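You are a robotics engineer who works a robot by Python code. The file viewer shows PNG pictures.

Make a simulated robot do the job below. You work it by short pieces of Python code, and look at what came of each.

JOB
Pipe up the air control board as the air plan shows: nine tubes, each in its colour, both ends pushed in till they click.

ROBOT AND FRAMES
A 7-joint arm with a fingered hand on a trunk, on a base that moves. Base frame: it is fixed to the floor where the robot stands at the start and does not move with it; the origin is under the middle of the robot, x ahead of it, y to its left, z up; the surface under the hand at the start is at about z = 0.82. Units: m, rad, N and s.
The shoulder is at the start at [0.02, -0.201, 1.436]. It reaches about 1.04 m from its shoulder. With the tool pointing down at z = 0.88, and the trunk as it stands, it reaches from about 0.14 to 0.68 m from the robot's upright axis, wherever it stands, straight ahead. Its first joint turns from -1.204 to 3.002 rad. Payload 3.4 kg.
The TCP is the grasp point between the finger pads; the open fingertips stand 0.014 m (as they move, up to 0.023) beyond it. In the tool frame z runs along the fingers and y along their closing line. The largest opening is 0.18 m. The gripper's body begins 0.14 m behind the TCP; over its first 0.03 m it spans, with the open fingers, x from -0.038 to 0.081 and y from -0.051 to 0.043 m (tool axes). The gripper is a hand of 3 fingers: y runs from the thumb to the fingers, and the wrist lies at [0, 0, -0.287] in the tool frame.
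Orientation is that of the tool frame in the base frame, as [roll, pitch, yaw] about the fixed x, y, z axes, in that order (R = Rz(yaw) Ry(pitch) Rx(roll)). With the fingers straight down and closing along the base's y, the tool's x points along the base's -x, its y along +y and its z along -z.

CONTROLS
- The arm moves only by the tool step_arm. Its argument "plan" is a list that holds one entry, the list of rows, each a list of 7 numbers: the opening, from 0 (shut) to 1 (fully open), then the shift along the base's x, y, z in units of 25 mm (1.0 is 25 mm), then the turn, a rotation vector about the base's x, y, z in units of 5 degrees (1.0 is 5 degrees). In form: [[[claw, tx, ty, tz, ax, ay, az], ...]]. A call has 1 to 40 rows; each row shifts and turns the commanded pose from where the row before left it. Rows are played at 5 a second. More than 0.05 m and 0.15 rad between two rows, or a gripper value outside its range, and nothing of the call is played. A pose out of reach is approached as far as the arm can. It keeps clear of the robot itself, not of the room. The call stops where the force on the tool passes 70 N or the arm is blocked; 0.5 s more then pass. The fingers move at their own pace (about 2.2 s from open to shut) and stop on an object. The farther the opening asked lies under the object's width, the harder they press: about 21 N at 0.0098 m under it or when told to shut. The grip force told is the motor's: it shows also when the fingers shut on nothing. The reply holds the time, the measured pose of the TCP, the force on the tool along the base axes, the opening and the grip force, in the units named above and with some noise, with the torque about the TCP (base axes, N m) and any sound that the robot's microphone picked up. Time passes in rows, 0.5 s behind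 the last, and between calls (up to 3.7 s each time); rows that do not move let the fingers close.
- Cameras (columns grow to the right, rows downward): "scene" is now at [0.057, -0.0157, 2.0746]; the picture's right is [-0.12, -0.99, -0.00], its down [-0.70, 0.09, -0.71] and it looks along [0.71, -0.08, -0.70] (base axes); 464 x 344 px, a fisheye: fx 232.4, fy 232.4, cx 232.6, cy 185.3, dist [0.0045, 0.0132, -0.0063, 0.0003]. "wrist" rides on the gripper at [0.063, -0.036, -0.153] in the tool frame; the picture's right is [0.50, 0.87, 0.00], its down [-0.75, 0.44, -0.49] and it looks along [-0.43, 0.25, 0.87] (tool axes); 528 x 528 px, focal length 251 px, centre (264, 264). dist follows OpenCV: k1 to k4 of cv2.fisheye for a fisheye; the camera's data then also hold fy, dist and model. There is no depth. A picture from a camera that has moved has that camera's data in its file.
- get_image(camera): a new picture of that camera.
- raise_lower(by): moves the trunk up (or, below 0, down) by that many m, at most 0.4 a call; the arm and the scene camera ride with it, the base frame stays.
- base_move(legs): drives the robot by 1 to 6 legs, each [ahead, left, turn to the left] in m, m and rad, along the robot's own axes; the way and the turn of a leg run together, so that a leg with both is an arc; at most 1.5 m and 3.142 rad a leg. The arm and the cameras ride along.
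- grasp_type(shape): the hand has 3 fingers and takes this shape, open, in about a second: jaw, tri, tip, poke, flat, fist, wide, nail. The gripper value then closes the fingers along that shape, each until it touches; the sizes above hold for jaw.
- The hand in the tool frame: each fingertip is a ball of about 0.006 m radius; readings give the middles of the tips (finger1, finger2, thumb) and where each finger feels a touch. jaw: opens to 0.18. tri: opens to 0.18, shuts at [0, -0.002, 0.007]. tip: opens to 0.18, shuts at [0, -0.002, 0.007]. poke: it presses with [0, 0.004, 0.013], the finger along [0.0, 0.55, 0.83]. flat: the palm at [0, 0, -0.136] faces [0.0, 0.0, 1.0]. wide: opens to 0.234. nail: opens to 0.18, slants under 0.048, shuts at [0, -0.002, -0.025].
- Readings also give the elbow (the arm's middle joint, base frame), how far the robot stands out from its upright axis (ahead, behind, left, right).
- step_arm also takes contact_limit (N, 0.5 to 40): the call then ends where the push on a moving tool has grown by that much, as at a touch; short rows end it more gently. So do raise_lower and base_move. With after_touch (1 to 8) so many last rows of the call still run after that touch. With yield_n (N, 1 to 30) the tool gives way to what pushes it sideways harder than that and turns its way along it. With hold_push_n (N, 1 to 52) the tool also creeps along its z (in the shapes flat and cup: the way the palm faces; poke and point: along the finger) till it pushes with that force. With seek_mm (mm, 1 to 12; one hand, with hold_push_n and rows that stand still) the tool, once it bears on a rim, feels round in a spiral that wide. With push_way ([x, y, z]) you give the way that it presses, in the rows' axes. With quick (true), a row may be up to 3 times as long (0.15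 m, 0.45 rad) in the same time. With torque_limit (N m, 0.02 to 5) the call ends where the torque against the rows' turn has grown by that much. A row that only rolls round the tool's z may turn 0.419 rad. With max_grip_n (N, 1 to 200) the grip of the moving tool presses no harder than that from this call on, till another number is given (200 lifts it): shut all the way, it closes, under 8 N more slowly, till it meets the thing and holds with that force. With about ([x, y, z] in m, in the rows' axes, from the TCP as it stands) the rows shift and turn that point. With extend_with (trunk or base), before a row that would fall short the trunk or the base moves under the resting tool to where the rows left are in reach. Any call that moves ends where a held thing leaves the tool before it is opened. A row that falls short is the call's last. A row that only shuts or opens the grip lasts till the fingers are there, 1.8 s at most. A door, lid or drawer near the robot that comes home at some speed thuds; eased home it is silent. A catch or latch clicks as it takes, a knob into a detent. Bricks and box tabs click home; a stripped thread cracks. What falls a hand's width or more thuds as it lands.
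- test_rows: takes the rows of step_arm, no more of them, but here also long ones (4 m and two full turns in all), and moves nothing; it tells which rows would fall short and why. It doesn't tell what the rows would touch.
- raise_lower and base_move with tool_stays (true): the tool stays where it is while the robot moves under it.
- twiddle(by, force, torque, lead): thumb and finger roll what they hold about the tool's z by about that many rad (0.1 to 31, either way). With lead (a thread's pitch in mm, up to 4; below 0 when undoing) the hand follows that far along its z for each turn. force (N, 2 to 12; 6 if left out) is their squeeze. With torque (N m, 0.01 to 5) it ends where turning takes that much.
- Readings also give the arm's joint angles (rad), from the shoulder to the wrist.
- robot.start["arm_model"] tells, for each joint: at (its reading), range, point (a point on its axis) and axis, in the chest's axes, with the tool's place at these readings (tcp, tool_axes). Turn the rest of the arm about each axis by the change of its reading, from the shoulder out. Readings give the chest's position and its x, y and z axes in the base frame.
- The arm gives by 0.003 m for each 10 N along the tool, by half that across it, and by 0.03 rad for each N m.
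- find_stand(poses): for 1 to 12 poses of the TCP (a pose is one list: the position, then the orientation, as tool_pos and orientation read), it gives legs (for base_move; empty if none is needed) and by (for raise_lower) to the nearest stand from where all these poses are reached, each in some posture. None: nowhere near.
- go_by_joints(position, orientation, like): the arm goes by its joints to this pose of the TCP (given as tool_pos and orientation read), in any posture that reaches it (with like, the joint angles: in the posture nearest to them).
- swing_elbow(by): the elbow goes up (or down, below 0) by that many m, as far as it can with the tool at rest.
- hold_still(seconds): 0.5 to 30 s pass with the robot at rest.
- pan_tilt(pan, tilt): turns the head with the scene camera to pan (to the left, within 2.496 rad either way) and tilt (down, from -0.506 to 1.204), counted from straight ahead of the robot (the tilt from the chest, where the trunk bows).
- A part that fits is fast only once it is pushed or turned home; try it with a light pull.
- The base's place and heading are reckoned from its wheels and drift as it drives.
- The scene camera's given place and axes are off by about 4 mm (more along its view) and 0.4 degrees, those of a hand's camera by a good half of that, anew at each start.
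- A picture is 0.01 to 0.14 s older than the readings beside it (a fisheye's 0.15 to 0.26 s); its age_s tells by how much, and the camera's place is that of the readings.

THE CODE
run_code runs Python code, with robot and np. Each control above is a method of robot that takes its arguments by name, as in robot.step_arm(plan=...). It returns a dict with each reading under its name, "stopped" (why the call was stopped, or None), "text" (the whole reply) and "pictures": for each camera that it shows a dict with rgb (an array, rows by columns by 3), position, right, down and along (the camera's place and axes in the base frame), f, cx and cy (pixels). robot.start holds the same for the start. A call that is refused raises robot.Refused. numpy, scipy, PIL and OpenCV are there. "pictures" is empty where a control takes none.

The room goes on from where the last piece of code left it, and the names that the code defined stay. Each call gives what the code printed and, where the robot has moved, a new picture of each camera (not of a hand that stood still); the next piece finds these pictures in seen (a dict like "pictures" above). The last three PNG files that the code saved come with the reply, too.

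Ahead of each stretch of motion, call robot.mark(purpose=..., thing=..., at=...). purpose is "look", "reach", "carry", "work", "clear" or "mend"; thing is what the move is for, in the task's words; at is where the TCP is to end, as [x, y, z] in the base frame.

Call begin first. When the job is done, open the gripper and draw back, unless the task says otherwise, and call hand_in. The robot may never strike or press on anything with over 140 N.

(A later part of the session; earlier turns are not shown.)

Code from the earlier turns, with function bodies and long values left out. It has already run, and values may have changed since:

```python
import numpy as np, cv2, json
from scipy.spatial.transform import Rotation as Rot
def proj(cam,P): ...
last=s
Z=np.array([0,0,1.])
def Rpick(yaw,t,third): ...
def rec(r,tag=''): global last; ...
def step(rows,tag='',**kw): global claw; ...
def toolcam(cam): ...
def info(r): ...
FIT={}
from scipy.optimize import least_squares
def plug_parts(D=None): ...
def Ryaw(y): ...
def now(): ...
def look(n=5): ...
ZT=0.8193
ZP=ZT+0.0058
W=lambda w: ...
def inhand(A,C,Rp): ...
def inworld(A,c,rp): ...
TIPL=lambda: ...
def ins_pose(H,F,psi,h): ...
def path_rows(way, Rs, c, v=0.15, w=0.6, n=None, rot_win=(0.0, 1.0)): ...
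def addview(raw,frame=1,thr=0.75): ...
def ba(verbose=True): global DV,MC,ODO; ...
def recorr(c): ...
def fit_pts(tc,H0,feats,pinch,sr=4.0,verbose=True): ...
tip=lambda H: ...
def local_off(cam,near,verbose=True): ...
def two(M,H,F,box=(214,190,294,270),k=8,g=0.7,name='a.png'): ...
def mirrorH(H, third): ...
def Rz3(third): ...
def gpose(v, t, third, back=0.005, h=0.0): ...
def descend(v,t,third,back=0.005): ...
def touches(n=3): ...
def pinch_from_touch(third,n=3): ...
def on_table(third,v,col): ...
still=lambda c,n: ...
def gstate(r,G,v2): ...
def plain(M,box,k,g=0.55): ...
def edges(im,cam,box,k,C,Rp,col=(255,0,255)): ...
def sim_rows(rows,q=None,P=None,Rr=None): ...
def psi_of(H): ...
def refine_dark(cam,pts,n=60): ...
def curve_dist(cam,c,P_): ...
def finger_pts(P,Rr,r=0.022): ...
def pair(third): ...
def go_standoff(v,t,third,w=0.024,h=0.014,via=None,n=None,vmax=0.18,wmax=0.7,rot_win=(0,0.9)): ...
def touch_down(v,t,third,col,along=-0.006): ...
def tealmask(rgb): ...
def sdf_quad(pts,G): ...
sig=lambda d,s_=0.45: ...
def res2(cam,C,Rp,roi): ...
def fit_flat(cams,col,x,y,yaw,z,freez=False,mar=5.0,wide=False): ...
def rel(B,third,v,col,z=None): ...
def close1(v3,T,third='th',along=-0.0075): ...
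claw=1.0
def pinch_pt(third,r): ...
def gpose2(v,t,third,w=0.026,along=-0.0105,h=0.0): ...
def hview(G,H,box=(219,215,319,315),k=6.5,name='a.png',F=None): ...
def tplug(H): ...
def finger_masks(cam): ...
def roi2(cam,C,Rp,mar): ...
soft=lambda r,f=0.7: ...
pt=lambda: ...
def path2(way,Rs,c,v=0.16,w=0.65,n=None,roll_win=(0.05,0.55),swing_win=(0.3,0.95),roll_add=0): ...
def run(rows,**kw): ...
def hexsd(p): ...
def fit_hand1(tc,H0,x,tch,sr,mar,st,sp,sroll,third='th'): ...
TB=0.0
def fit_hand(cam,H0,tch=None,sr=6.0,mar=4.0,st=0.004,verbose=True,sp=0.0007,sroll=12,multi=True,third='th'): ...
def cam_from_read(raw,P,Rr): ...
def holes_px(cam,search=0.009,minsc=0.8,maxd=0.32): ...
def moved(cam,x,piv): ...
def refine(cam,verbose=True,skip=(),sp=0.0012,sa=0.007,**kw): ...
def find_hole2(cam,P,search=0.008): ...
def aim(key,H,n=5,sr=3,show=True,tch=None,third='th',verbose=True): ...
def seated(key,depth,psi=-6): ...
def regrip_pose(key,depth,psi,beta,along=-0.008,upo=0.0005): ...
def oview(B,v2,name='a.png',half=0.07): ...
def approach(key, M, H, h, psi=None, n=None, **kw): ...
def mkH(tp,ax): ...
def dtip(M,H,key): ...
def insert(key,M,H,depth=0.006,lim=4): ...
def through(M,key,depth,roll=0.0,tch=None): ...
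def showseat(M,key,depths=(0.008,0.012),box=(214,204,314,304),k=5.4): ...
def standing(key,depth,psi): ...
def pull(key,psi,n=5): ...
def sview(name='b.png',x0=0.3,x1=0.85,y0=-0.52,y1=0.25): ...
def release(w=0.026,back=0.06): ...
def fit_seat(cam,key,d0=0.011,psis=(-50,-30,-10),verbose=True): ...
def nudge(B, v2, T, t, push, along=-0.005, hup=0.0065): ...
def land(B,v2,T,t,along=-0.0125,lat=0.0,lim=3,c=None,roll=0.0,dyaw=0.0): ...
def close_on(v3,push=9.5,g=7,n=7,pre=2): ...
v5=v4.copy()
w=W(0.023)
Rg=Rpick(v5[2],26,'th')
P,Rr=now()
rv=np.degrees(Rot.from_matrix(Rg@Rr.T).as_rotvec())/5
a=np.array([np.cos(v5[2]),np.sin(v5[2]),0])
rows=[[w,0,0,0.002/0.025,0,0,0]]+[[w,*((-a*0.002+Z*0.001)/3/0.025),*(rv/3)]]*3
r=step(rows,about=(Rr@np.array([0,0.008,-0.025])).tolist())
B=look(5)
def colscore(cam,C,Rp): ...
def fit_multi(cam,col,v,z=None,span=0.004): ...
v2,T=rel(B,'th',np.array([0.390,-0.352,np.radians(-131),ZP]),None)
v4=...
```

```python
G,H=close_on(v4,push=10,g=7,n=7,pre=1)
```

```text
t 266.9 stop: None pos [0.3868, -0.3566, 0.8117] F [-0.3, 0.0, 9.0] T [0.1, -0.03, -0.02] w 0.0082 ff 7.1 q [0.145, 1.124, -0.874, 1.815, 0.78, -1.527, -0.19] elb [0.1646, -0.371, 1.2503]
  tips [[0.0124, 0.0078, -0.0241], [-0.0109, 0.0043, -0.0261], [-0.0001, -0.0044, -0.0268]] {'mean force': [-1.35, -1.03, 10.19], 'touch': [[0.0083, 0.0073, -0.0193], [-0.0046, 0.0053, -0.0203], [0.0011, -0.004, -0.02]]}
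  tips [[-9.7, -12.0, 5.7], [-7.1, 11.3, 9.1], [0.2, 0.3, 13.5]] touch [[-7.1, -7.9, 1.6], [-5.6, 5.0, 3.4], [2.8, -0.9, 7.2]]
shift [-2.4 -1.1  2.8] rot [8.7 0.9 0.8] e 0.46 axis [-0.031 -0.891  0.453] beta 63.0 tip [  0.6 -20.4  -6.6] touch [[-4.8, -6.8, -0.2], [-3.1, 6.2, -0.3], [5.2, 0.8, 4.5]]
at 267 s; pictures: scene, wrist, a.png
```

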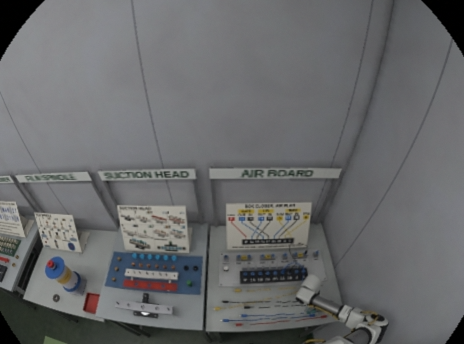

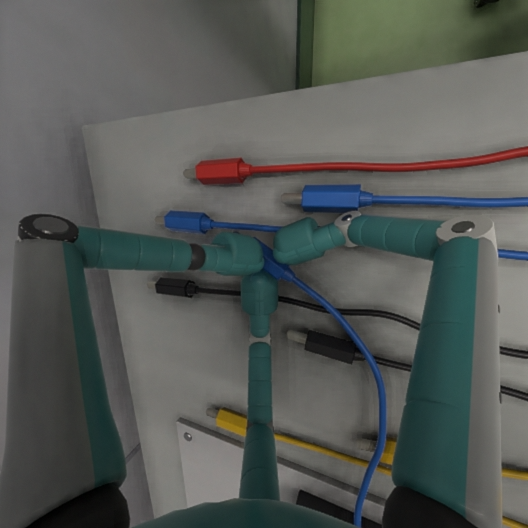

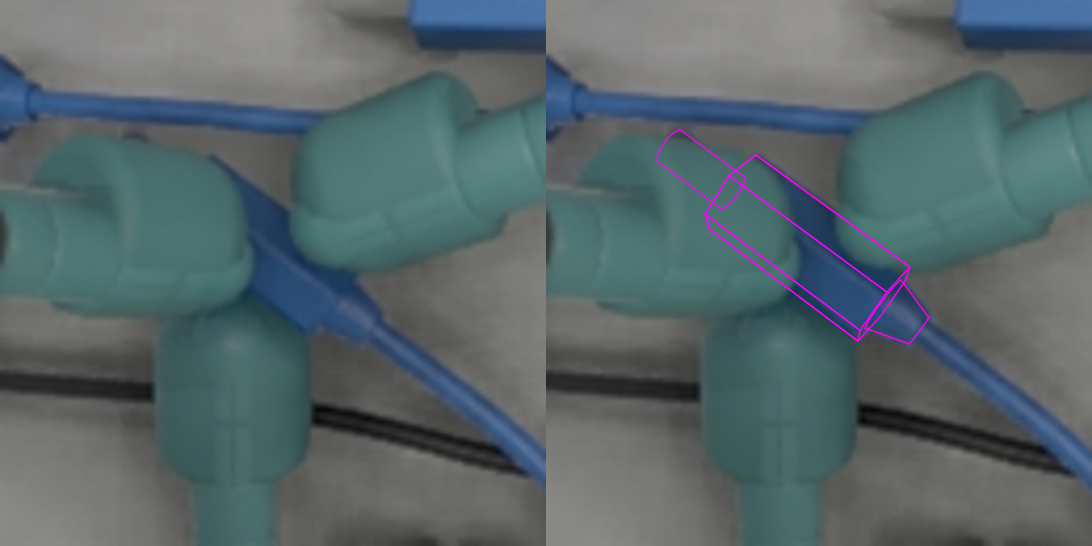

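```python
robot.mark(purpose='carry',thing='blue tube plug to TUCK OUT',at=(FIT['TO']+[0.015,0,0.015]).tolist())
def lift(H,g=8,zs=(0.004,0.005,0.007,0.009),back=(0,0)):
    rows=[[0,back[0]*z/sum(zs)/0.025,back[1]*z/sum(zs)/0.025,z/0.025,0,0,0] for z in zs]
    r=step(rows,max_grip_n=g); info(r); G=look(5)
    if all(t is not None for t in r.get('touch',[None])): H=fit_hand(G,H,sr=8)
    hview(G,H,box=(204,200,334,330),k=4.2); return G,H
G,H=lift(H,g=7)
```

```text
t 268.1 stop: None pos [0.3854, -0.3552, 0.8348] F [-0.3, 0.6, -0.6] T [0.01, -0.01, 0.0] w 0.005 ff 7.3 q [0.141, 1.166, -0.853, 1.883, 0.812, -1.559, -0.173] elb [0.1642, -0.3766, 1.2639]
  tips [[0.0118, 0.0068, -0.0235], [-0.0101, 0.0018, -0.0264], [-0.0006, -0.0021, -0.0271]] {'touch': [[0.0073, 0.0088, -0.017], [-0.0042, 0.0035, -0.0202], [-0.0007, 0.0007, -0.0235]]}
shift [ 0.1 -0.3 -1. ] rot [ 7.5  1.6 -9.4] e 0.51 axis [ 0.122 -0.855  0.504] beta 59.7 tip [  4.7 -19.1  -4.3] touch [[-4.1, -6.9, -1.4], [-2.6, 5.9, 0.6], [-1.4, 3.8, 5.7]]
at 268 s; pictures: scene, wrist, a.png
```

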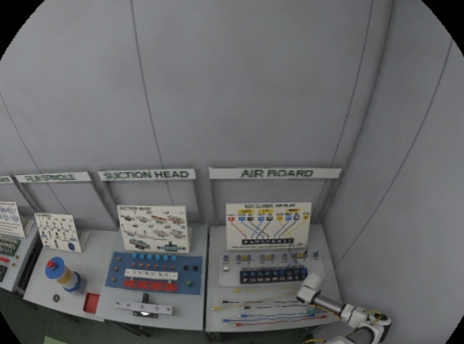

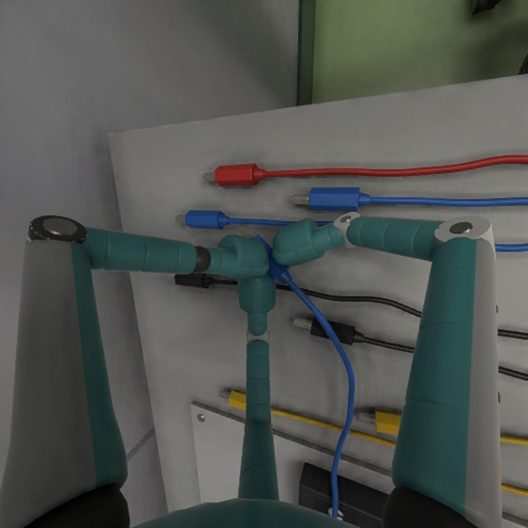

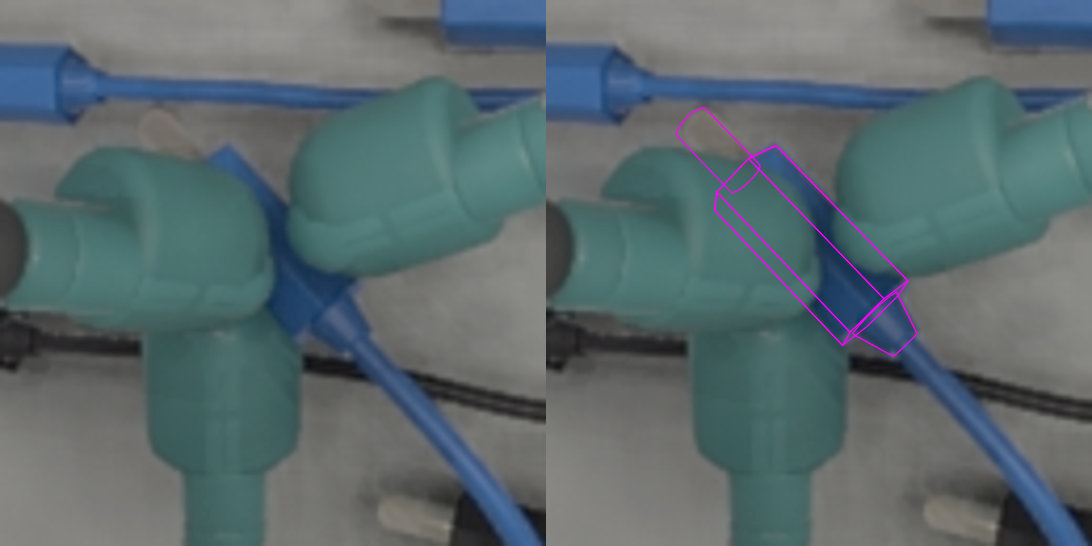

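```python
G,H=lift(H,g=10,zs=(0.004,0.004,0.004,0.003),back=(0.04,0.0))
```

```text
t 269.5 stop: None pos [0.4264, -0.3557, 0.8503] F [1.3, -0.9, 0.8] T [0.0, 0.04, -0.02] w 0.0049 ff 10.0 q [0.243, 1.105, -0.845, 1.815, 0.831, -1.637, -0.237] elb [0.1847, -0.3664, 1.2519]
  tips [[0.0118, 0.0068, -0.0235], [-0.0084, 0.0005, -0.0258], [-0.0011, -0.0011, -0.0281]] {'touch': [[0.007, 0.0091, -0.0186], [-0.0042, 0.0019, -0.0219], None]}
at 269 s; pictures: scene, wrist, a.png
```

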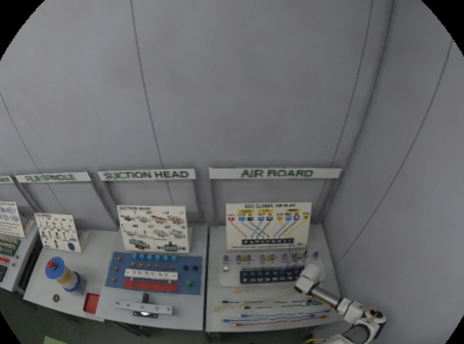

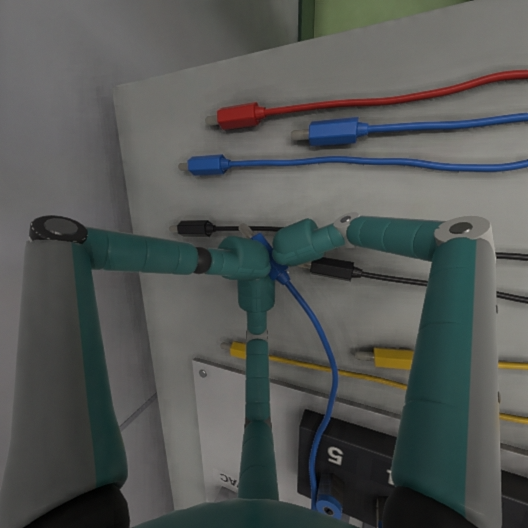

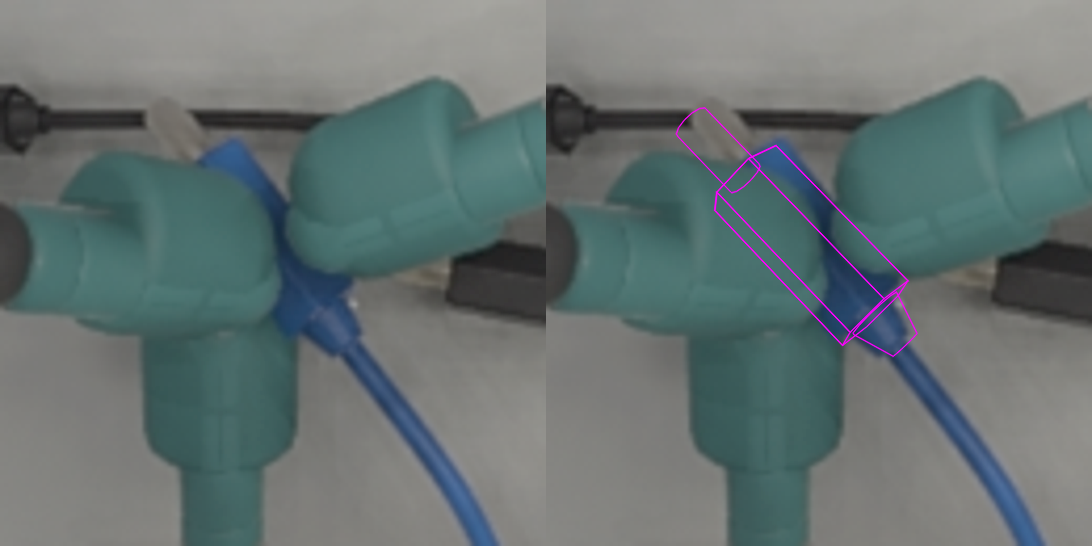

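```python
robot.mark(purpose='mend',thing='blue tube, free plug: set it on a free patch and grip it anew',at=[0.455,-0.40,0.812])
r=rec(robot.swing_elbow(by=-0.09),''); info(r)
G=look(5); tch=[np.array(t) for t in last['touch'][:2]]
def fit_free(cam,H0,tch,sr=8):
    finger_masks(cam); tc=toolcam(cam); tc['istool']=True; sc=np.array([1e-3]*3+[0.02]*3); mk=lambda x:(H0[0]+H0[1]@x[:3],H0[1]@Rot.from_rotvec(x[3:]).as_matrix()); x=np.zeros(6); tch=np.array(tch)
    for it in range(3):
        roi=roi2(tc,*mk(x),4.0)
        def fn(w):
            y=x+w*sc; c,R_=mk(y); p=(tch-c)@R_; return np.r_[soft(res2(tc,c,R_,roi))*0.6,(hexsd(p)-TB)/0.0007,y[:3]/0.004,y[3:]/np.radians([15,sr,sr])]
        o=least_squares(fn,np.zeros(6),max_nfev=25); x=x+o.x*sc
    Hn=mk(x); ax=Hn[1][:,0]; print('axis',np.round(ax,3),'beta %.1f'%np.degrees(np.arccos(ax[2])),'tip',np.round(1000*tip(Hn),1),'touch',np.round(1000*(tch-Hn[0])@Hn[1],1).tolist()); return Hn
H=fit_free(G,H,tch); hview(G,H,box=(204,200,334,330),k=4.2); C,Rp=inworld(G,*H); print(C,Rp[:,0],np.degrees(np.arctan2(Rp[1,0],Rp[0,0])))
```

```text
t 270.9 stop: None pos [0.4264, -0.3553, 0.8499] F [-0.4, -0.5, 0.4] T [-0.02, 0.0, -0.01] w 0.005 ff 10.0 q [-0.012, 0.801, -0.344, 1.766, 0.52, -1.854, -0.517] elb [0.1485, -0.3035, 1.161]
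  tips [[0.0127, 0.0075, -0.0246], [-0.0087, 0.002, -0.0259], [-0.0011, -0.0011, -0.0281]] {'touch': [[0.0085, 0.0078, -0.0173], [-0.0039, 0.0022, -0.0225], [0.0004, 0.0003, -0.0236]]}
axis [ 0.16  -0.863  0.48 ] beta 61.3 tip [  6.3 -20.   -4.9] touch [[-3.7, -7.5, -0.0], [-3.3, 6.9, 2.2]]
[ 0.43101304 -0.34547004  0.86324446] [-0.75271495 -0.65606093 -0.0548112 ] -138.92482772286954
at 271 s; pictures: scene, wrist, a.png
```

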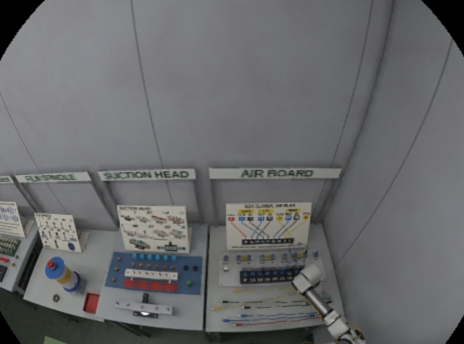

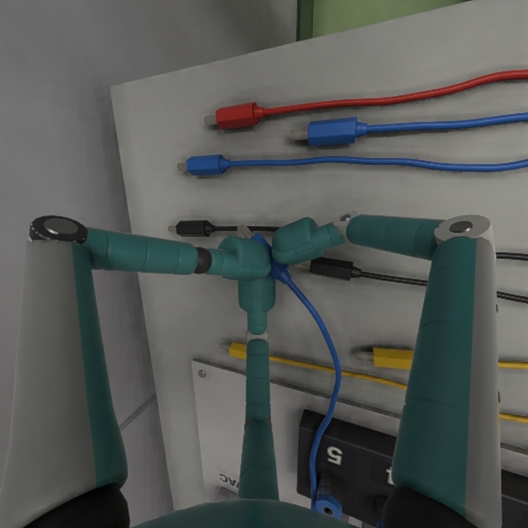

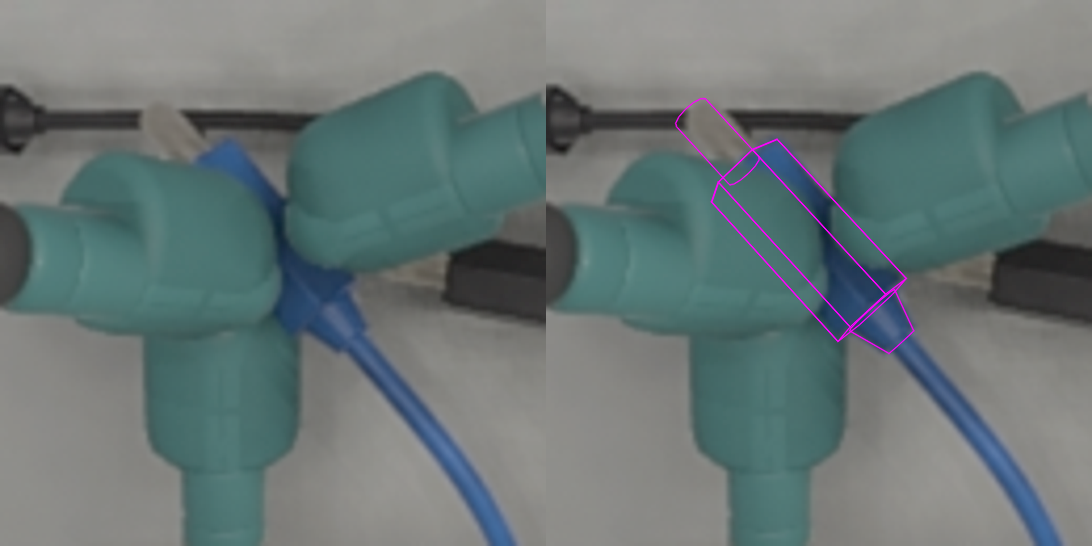

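```python
P,Rr=G['tool']; Rg=Rpick(np.radians(-118),27,'th'); Pg=np.array([0.456,-0.397,ZP+0.004])-Rg@H[0]
rows=path_rows([P,Pg+[0,0,0.022],Pg],[Rr,Rg],0,v=0.08,w=0.4); sim_rows(rows); r=step(rows); 
r=step([[0,0,0,-0.002/0.025,0,0,0]]*4,contact_limit=3); info(r)
w=W(0.023); r=step([[w,0,0,0,0,0,0],[w,0,0,0.002/0.025,0,0,0]]); info(r)
v5=np.array([0.456,-0.397,np.radians(-126),ZP]); B=look(5); v2,T=rel(B,'th',v5,None); oview(B,v2,'b.png'); hview(B,inhand(B,v2[[0,1,3]],Ryaw(v2[2])),box=(204,200,334,330),k=4.2)
```

```text
min wall gap elbow 0.111 wrist 0.171 err 0.0001 min|q6| 1.64 end q [ 0.06  0.84 -0.46  1.57  0.48 -1.64 -0.74] elb [ 0.16 -0.31  1.17]
t 273.9 stop: stopped in row 4: the force on the tool changed by as much as was asked; the commanded pose now lies on the row's line, as far along as the tool got pos [0.453, -0.4078, 0.8138] F [0.7, -0.1, 0.8] T [0.0, -0.02, 0.0] w 0.0053 ff 9.8 q [0.044, 0.845, -0.45, 1.588, 0.473, -1.637, -0.731] elb [0.1585, -0.3149, 1.173]
  tips [[0.0118, 0.0075, -0.0238], [-0.0095, 0.0014, -0.0272], [0.0003, -0.0009, -0.0288]] {'touch': [[0.0068, 0.0086, -0.0192], [-0.0047, 0.0013, -0.0242], None], 'stopped in row 4': "the force on the tool changed by as much as was asked; the commanded pose now lies on the row's line, as far along as the tool got"}
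t 275.3 stop: None pos [0.4522, -0.4087, 0.8141] F [0.3, 0.2, 0.2] T [0.02, -0.06, 0.02] w 0.0232 ff 0.0 q [0.04, 0.848, -0.449, 1.593, 0.473, -1.639, -0.73] elb [0.1572, -0.3095, 1.1726]
  tips [[0.0151, 0.0094, -0.0253], [-0.015, 0.0095, -0.0241], [0.0, -0.0182, -0.0252]] {}
plug [ 0.4472 -0.403 ] -153.7 e 0.56 tips(al,lat,up) mm [[-9.3, -17.3, 8.1], [-26.6, 7.4, 7.2], [1.8, 9.3, 20.7]]
at 276 s; pictures: scene, wrist, b.png, a.png
```

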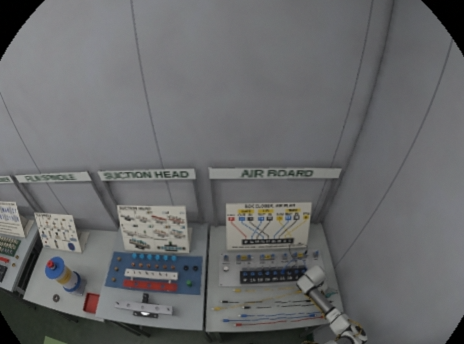

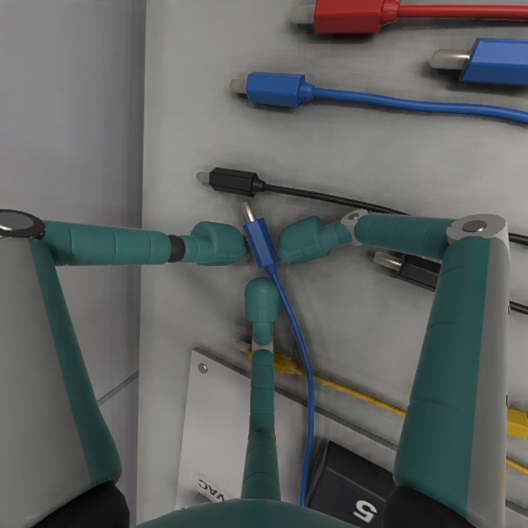

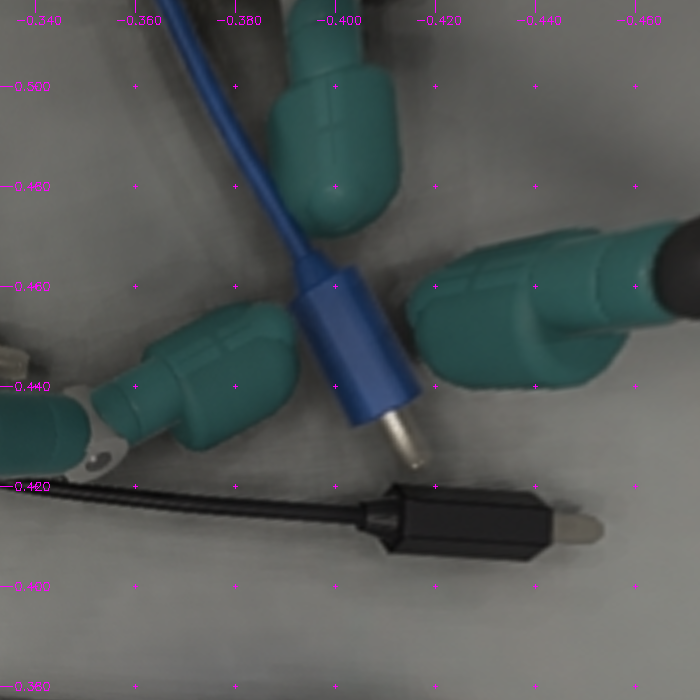

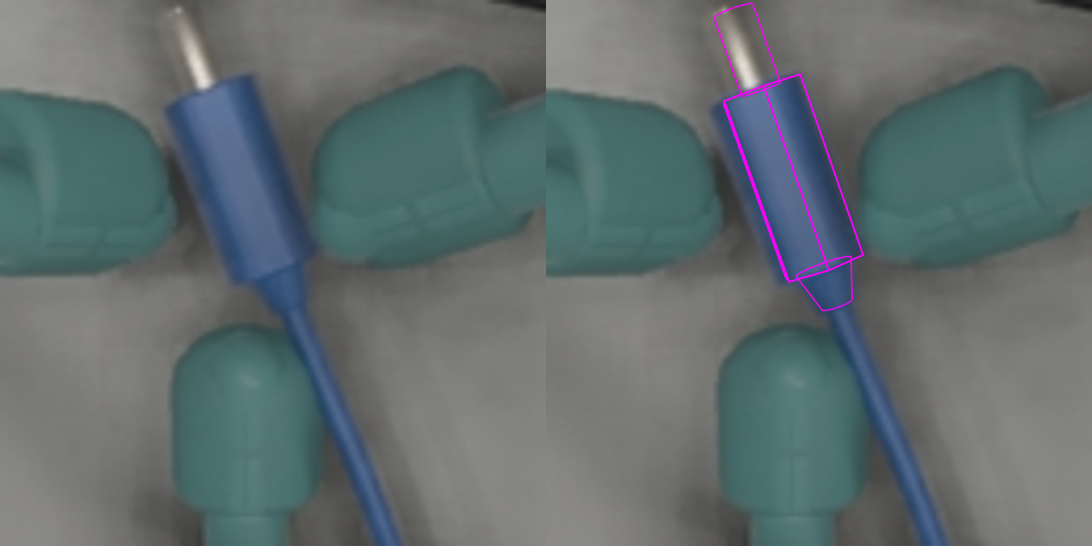

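```python
r=rec(robot.hold_still(seconds=0.5),'')
B=look(3); v2,T=rel(B,'th',v2,None); hview(B,inhand(B,v2[[0,1,3]],Ryaw(v2[2])),box=(204,190,334,320),k=4.2,name='b.png')
Pg,Rg=gpose2(v2,27,'th',0.023,along=-0.0125,h=0.009); P,Rr=B['tool']; d=now()[0]-P
rows=path_rows([P,(P+Pg)/2+[0,0,0.008],Pg],[Rr,Rg],W(0.022),v=0.06,w=0.5); sim_rows(rows); r=step(rows); info(r)
B=look(3); v2,T=rel(B,'th',v2,None); hview(B,inhand(B,v2[[0,1,3]],Ryaw(v2[2])),box=(204,200,334,330),k=4.2)
```

```text
plug [ 0.4474 -0.4035] -153.5 e 0.58 tips(al,lat,up) mm [[-9.4, -17.8, 8.1], [-26.6, 6.9, 7.1], [1.8, 8.8, 20.6]]
min wall gap elbow 0.114 wrist 0.119 err 0.0000 min|q6| 1.66 end q [ 0.2   0.72 -0.31  1.32  0.57 -1.82 -0.41] elb [ 0.21 -0.28  1.15]
t 278.8 stop: None pos [0.4405, -0.4059, 0.8173] F [1.0, 0.2, 0.0] T [-0.02, -0.01, 0.01] w 0.0217 ff 0.1 q [0.182, 0.721, -0.295, 1.351, 0.574, -1.827, -0.396] elb [0.2019, -0.2797, 1.1515]
  tips [[0.0151, 0.0094, -0.0253], [-0.0153, 0.0085, -0.0247], [0.0001, -0.0174, -0.025]] {}
plug [ 0.4473 -0.4036] -152.8 e 0.51 tips(al,lat,up) mm [[-13.7, -16.7, 9.3], [-12.1, 13.7, 9.1], [10.7, -2.1, 21.0]]
at 279 s; pictures: scene, wrist, b.png, a.png
```

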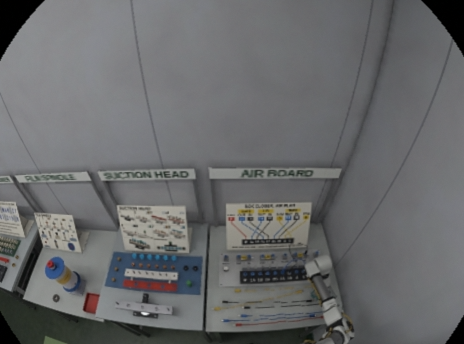

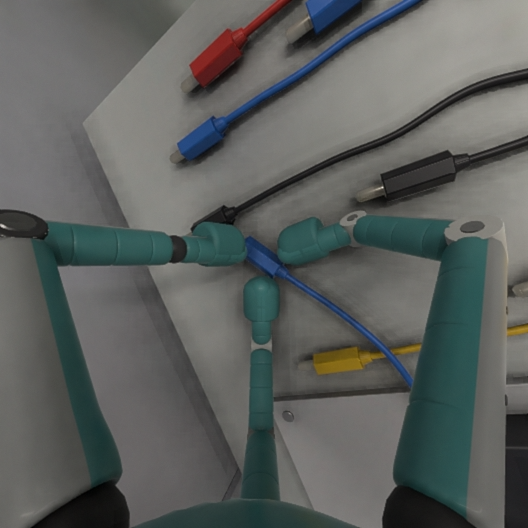

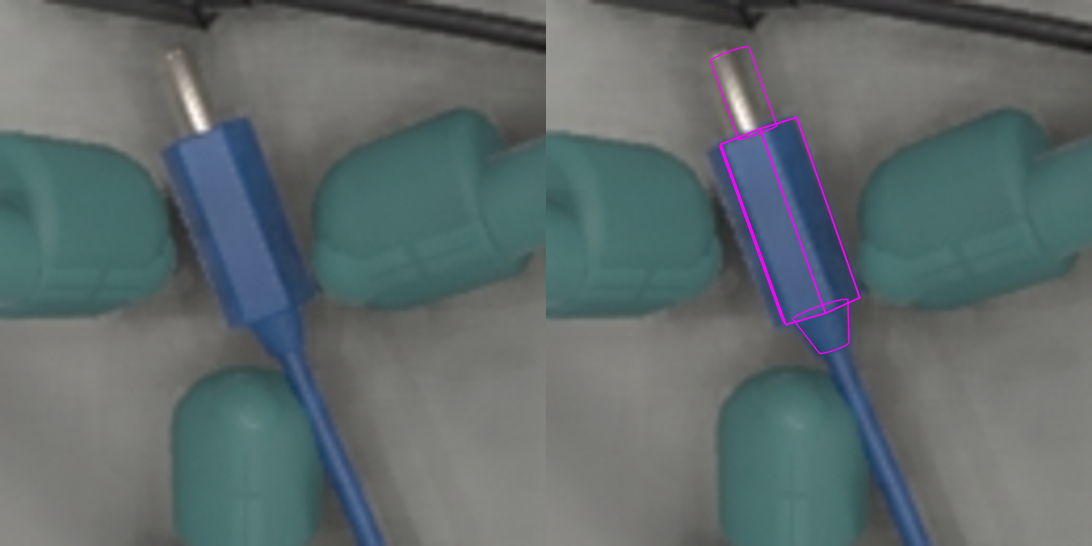

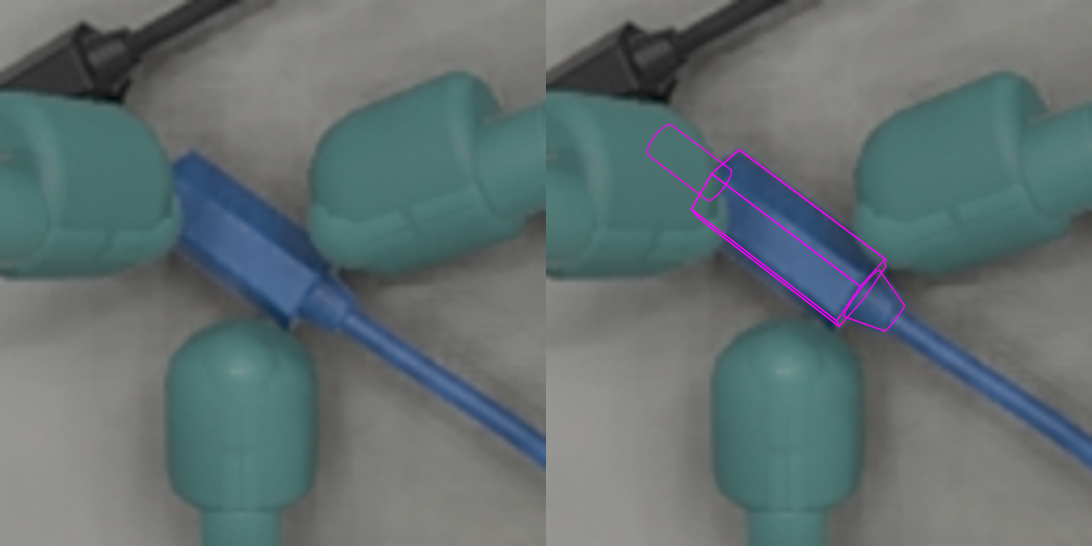

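```python
robot.mark(purpose='reach',thing='blue tube for TUCK OUT, free plug',at=(now()[0]-[0,0,0.007]).tolist())
B3,v4,T4=land(B,v2,T,31,lim=5)
if abs(T4[:2,1].mean())<0.002 and T4[:2,2].max()<0.0045: G,H=close_on(v4,push=10,g=7,n=6,pre=1)
```

```text
t 280.8 stop: stopped in row 7: the force on the tool changed by as much as was asked; the commanded pose now lies on the row's line, as far along as the tool got pos [0.4417, -0.4086, 0.8103] F [-0.1, -0.4, 2.2] T [0.03, -0.08, -0.04] w 0.0218 ff 0.0 q [0.251, 0.696, -0.375, 1.255, 0.536, -1.84, -0.412] elb [0.2222, -0.2739, 1.1496]
  tips [[0.0147, 0.0078, -0.0257], [-0.0154, 0.0089, -0.0257], [0.0001, -0.0174, -0.025]] {'touch': [[0.0194, 0.016, -0.0196], [-0.0198, 0.0157, -0.0198], None], 'stopped in row 7': "the force on the tool changed by as much as was asked; the commanded pose now lies on the row's line, as far along as the tool got"}
plug [ 0.4466 -0.4058] -152.8 e 0.56 tips(al,lat,up) mm [[-14.0, -14.6, 5.2], [-14.9, 15.5, 4.7], [7.9, -0.0, 17.7]]
at 281 s; pictures: scene, wrist, a.png
```

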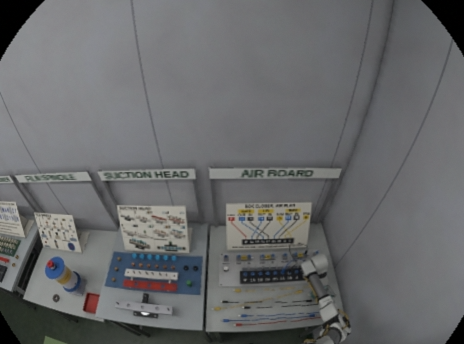

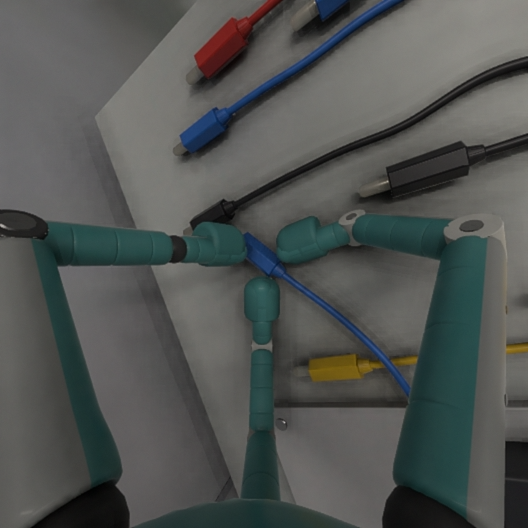

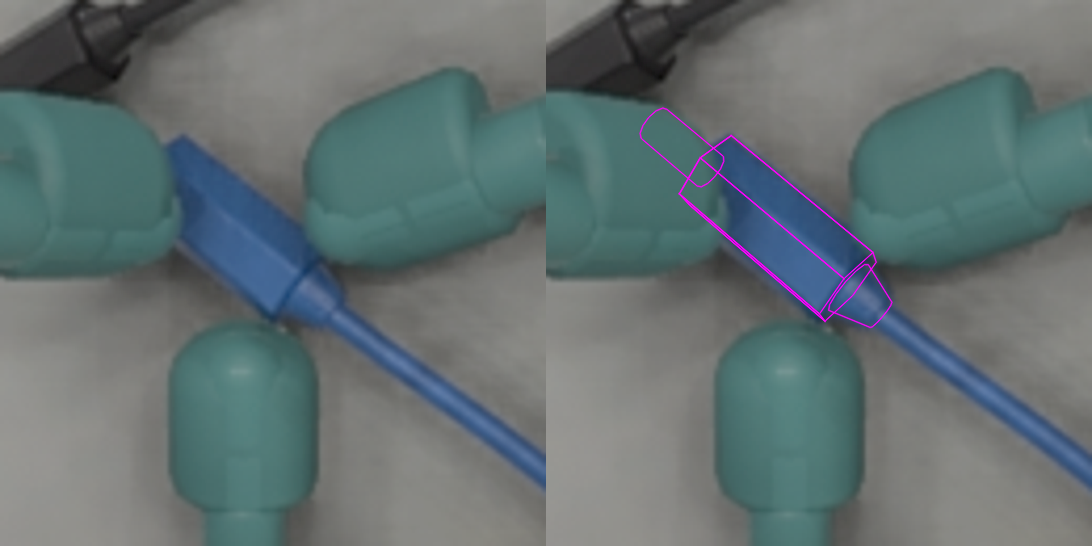

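```python
def on_table(B):
    Pt,Rt=B['tool']; zs=[(Pt+Rt@np.array(t))[2] for t in last.get('touch',[None]*3)[:2] if t is not None and t[1]>0.012 and abs(t[0])<0.028]
    if not zs: return B
    dz=ZT-np.mean(zs); print('dz %.1f'%(dz*1000)); return moved(B,np.array([0,0,dz,0,0,0]),Pt)
B3=on_table(B3); v4,T4=rel(B3,'th',v4,None)
G,H=close_on(v4,push=10,g=7,n=6,pre=1)
```

```text
dz -1.7
plug [ 0.4468 -0.4049] -152.6 e 0.56 tips(al,lat,up) mm [[-13.4, -13.8, 3.4], [-14.2, 16.3, 3.0], [8.6, 0.7, 15.9]]
t 283.4 stop: None pos [0.4422, -0.4095, 0.8095] F [0.4, 1.3, 9.8] T [0.07, -0.08, -0.05] w 0.0146 ff 4.5 q [0.258, 0.693, -0.379, 1.237, 0.534, -1.829, -0.417] elb [0.2234, -0.2717, 1.1477]
  tips [[0.011, 0.0055, -0.026], [-0.0113, 0.0053, -0.0261], [0.0, -0.0118, -0.0255]] {'mean force': [0.05, 0.4, 7.54], 'touch': [[0.0067, 0.0061, -0.023], [-0.0064, 0.0063, -0.023], [0.0025, -0.011, -0.0203]]}
  tips [[-13.5, -10.3, 4.2], [-13.3, 12.0, 4.4], [1.6, 0.7, 12.7]] touch [[-12.4, -6.0, 1.3], [-12.6, 7.1, 1.2], [3.6, -1.8, 7.8]]
shift [-1.1  0.5  2.5] rot [ 3.3 -3.7 -2. ] e 0.46 axis [ 0.035 -0.887  0.46 ] beta 62.6 tip [  1.1 -27.2  -6.3] touch [[-11.1, -6.9, -0.1], [-11.8, 6.2, -0.9], [5.2, -1.8, 5.1]]
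at 283 s; pictures: scene, wrist, a.png
```

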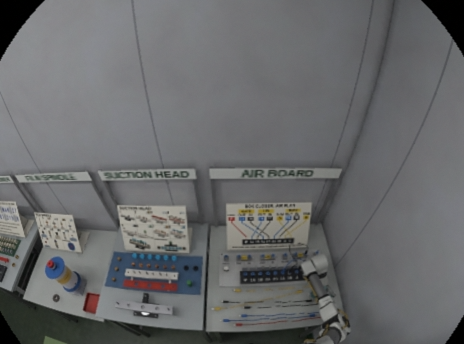

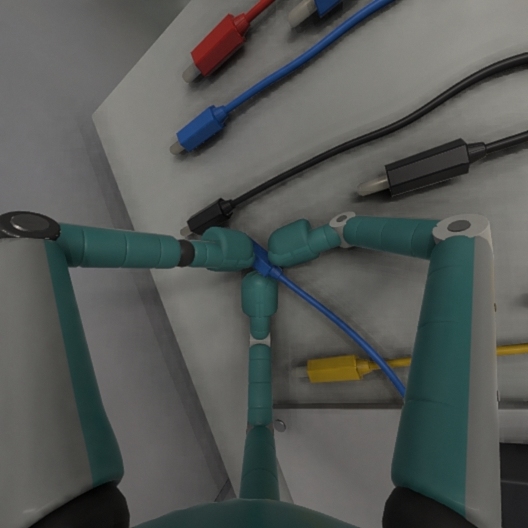

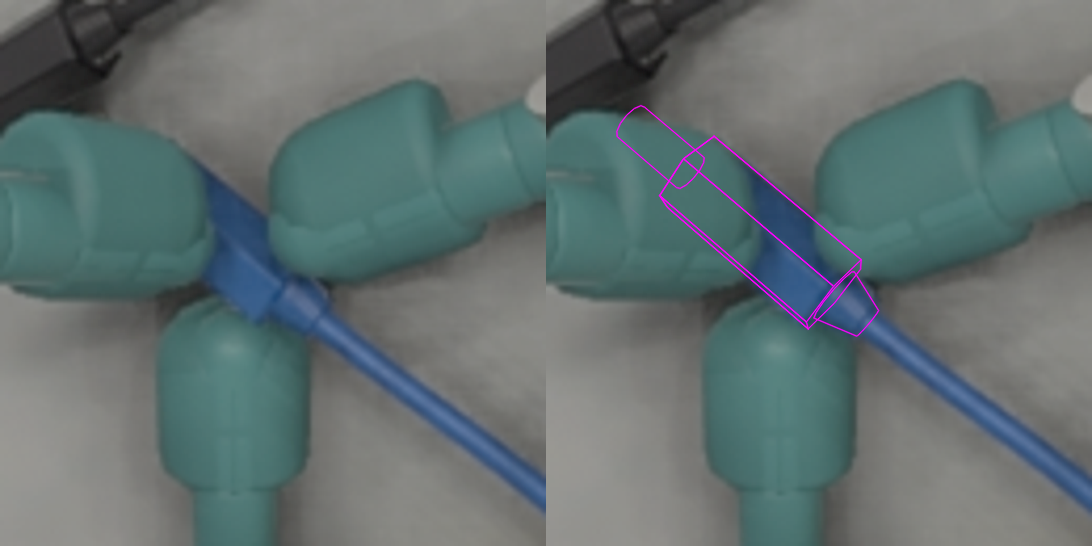

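```python
robot.mark(purpose='carry',thing='blue tube plug to TUCK OUT',at=(FIT['TO']+[0.015,0,0.015]).tolist())
G,H=lift(H,g=8,zs=(0.003,0.005,0.008,0.010,0.010),back=(0.006,0.003))
```

```text
t 284.9 stop: None pos [0.45, -0.4067, 0.8413] F [0.5, 0.1, -0.3] T [0.0, -0.01, -0.01] w 0.0115 ff 7.7 q [0.253, 0.716, -0.349, 1.332, 0.548, -1.918, -0.401] elb [0.2234, -0.2767, 1.1553]
  tips [[0.0117, 0.0036, -0.0263], [-0.0108, 0.0046, -0.0258], [0.0003, -0.0073, -0.0269]] {'touch': [[0.0064, 0.006, -0.0211], [-0.0067, 0.0061, -0.0218], [-0.0018, -0.0071, -0.0209]]}
shift [ 0.3  0.2 -2.3] rot [1.5 6.8 0.1] e 0.50 axis [ 0.025 -0.827  0.562] beta 55.8 tip [  0.5 -24.9  -1.5] touch [[-10.5, -6.9, -0.6], [-11.3, 6.2, -1.1], [0.2, 2.2, 5.9]]
at 285 s; pictures: scene, wrist, a.png
```

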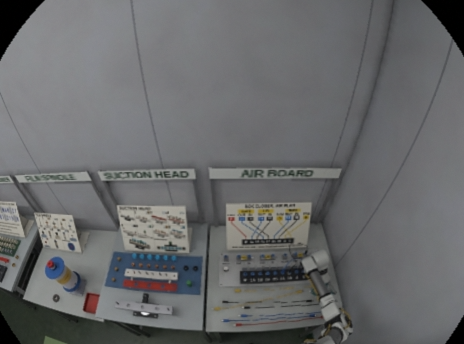

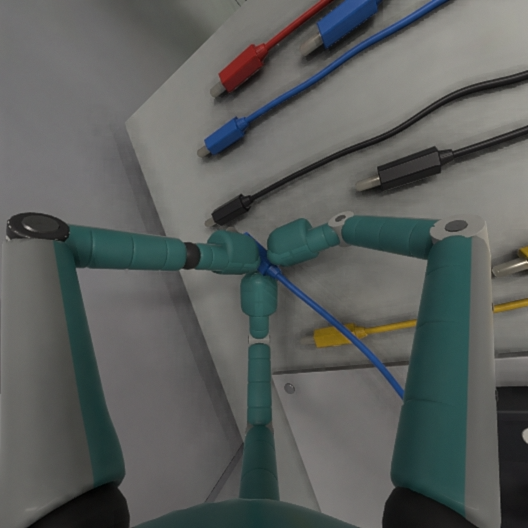

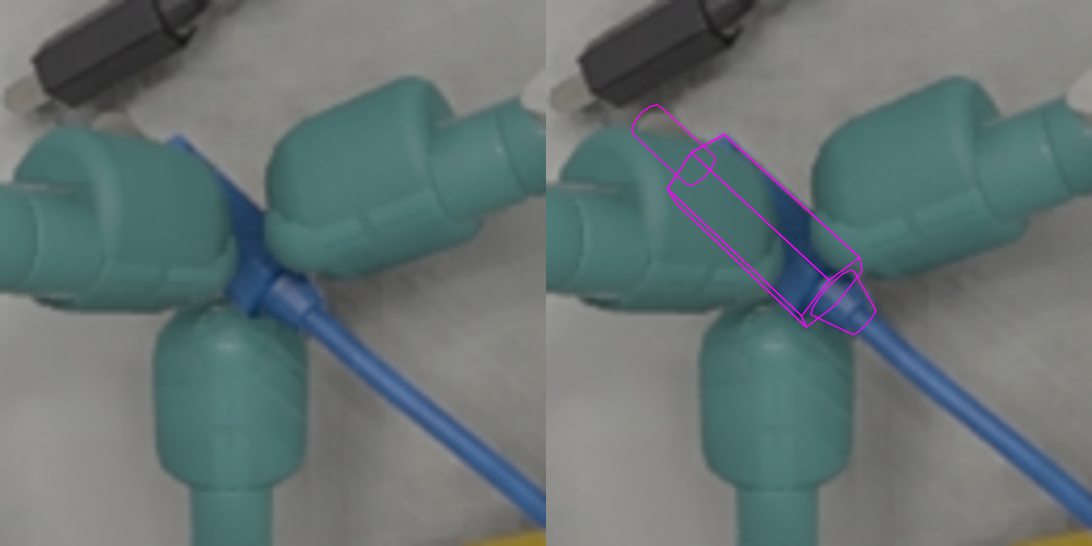

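```python
def Hbeta(H,b):
    # the plug as it will sit once it has turned about the finger pinch to angle b
    ax=H[1][:,0]; b0=np.degrees(np.arccos(ax[2])); piv=np.mean(last['touch'][:2],0); Rd=Rot.from_rotvec([np.radians(b-b0),0,0]).as_matrix(); return piv+Rd@(H[0]-piv),Rd@H[1]
Hp=Hbeta(H,48); print(np.round(Hp[1][:,0],3))
Pi,Ri=ins_pose(Hp,FIT['TO'],14,0.04); P,Rr=now()
rows=path_rows([P,P+[0.02,0.0,0.12],[0.62,-0.36,1.04],Pi+[-0.01,-0.01,0.08],Pi],[Rr,Ri],0,v=0.14,w=0.55,rot_win=(0.05,0.85)); print(len(rows),Pi); o=sim_rows(rows)
t_=robot.test_rows(plan=[rows])['text']; print(t_[:300])
if t_.startswith('every row'):
    r=step(rows,max_grip_n=12); info(r)
    M,H,F,d=aim('TO',Hp,sr=6)
```

```text
[ 0.025 -0.743  0.669]
20 [ 0.75026035 -0.29797605  0.92515572]
min wall gap elbow 0.121 wrist 0.077 err 0.0001 min|q6| 1.08 end q [ 0.2   0.42  0.24  1.49  0.82 -1.08 -0.67] elb [ 0.22 -0.2   1.1 ]
every row is in reach
fingertips at the last pose, as now bent (base frame): [[0.73, -0.294, 0.945], [0.737, -0.315, 0.946], [0.725, -0.307, 0.937]]
t 289.6 stop: None pos [0.7485, -0.2977, 0.9251] F [0.8, -0.4, -0.5] T [0.02, 0.0, -0.01] w 0.009 ff 11.3 q [0.133, 0.553, 0.101, 1.532, 0.904, -0.958, -0.538] elb [0.1924, -0.2412, 1.1184]
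  tips [[0.011, 0.0041, -0.0251], [-0.0104, 0.0053, -0.0252], [-0.0004, -0.0048, -0.0293]] {'touch': [[0.0058, 0.0059, -0.02], [-0.0061, 0.0056, -0.0211], [0.0015, -0.0045, -0.0219]]}
refine [-0.5  0.5  2.1] [-0.14 -0.02 -0.13] {'LI': [-0.1, 0.1], 'BLOW': [0.1, -0.2], 'TO': [0.5, -0.8], 'TI': [-0.3, 1.4]}
shift [ 1.1  0.  -0.3] rot [-5.4  2.4  2.5] e 0.67 axis [-0.02  -0.715  0.699] beta 45.6 tip [ -0.7 -21.8   4.2] touch [[-11.0, -5.7, -2.1], [-11.3, 6.2, -1.0], [-4.8, -1.6, 6.6]]
tip-F mm [-0.3  0.6 38.7] axis tilt deg [ 3.2 -1.7]
at 290 s; pictures: scene, wrist, a.png
```

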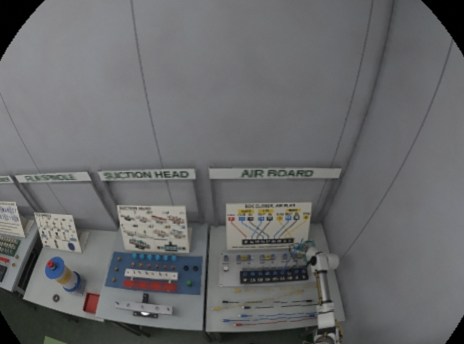

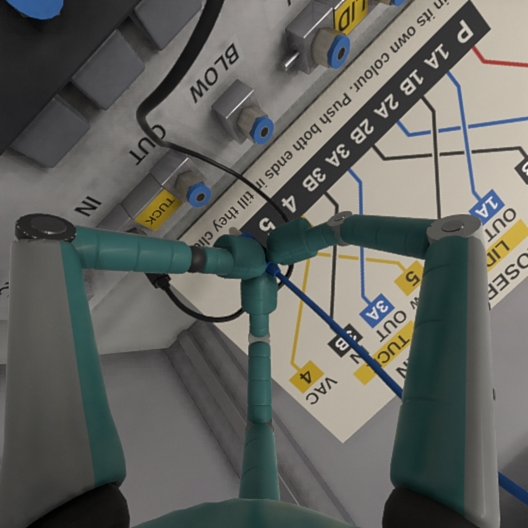

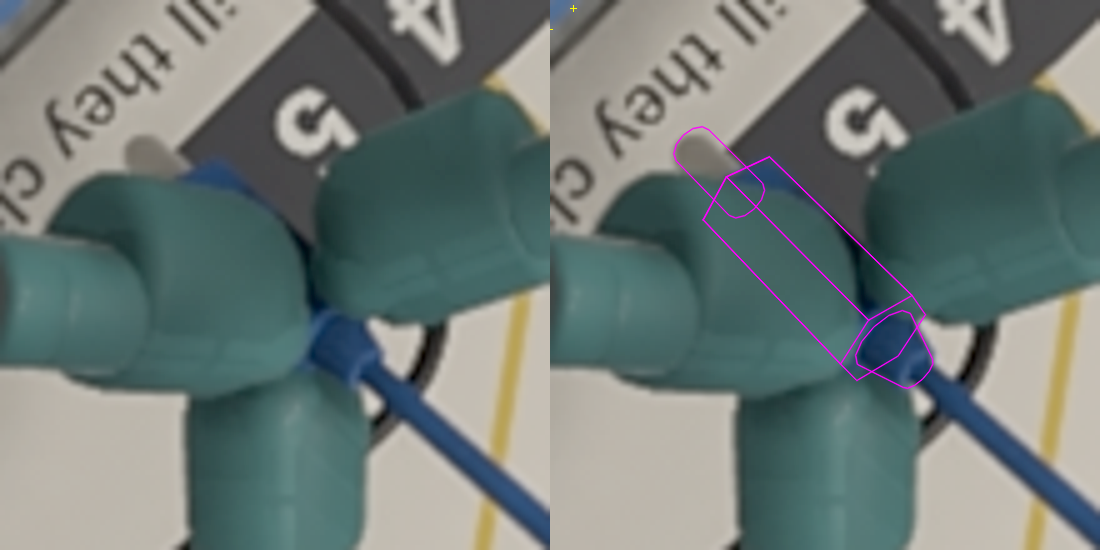

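```python
DONE={'3B','TI','3A'}
_refine0=refine
def refine(cam,verbose=True,skip=(),**kw): return _refine0(cam,verbose=verbose,skip=tuple(skip)+tuple(DONE),**kw)
M=refine(look(5),minsc=0.7); dtip(M,H,'TO')
r=approach('TO',M,H,0.004,contact_limit=5); H_=H; M,H,F,d=aim('TO',H,sr=3); dtip(M,H_,'TO')
```

```text
refine [0.4 0.3 0.6] [ 0.11 -0.17  0.03] {'LI': [-0.0, -0.0], 'BLOW': [0.1, 0.1], 'TO': [0.0, -0.0]}
tip-F mm [ 0.7  0.9 37.4] tilt [ 3.3 -1.5]
t 292.4 stop: None pos [0.7512, -0.3022, 0.8891] F [0.1, -0.3, 0.4] T [-0.01, 0.0, 0.02] w 0.0079 ff 12.3 q [0.187, 0.553, 0.063, 1.41, 0.935, -0.958, -0.574] elb [0.2107, -0.2377, 1.1212]
  tips [[0.0109, 0.0045, -0.0242], [-0.0106, 0.0035, -0.0252], [0.0005, -0.0036, -0.0292]] {'touch': [[0.0049, 0.0055, -0.0189], [-0.0059, 0.0065, -0.0197], [0.001, -0.0024, -0.0225]]}
refine [1.1 0.2 0.4] [ 0.11 -0.22 -0.16] {'LI': [-0.0, 0.0], 'BLOW': [-0.0, 0.2], 'TO': [0.1, -0.2]}
shift [-0.   0.4 -0.5] rot [ 0.8 -2.6  0.8] e 0.76 axis [-0.035 -0.745  0.666] beta 48.2 tip [ -1.4 -22.2   3.7] touch [[-10.0, -5.1, -1.6], [-10.9, 5.7, -1.7], [-6.4, -1.3, 6.4]]
tip-F mm [ 1.2 -2.7  3.7] axis tilt deg [-2.1 -2. ]
tip-F mm [ 1.5 -1.8  3.6] tilt [-0.  -0.3]
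at 292 s; pictures: scene, wrist, a.png
```

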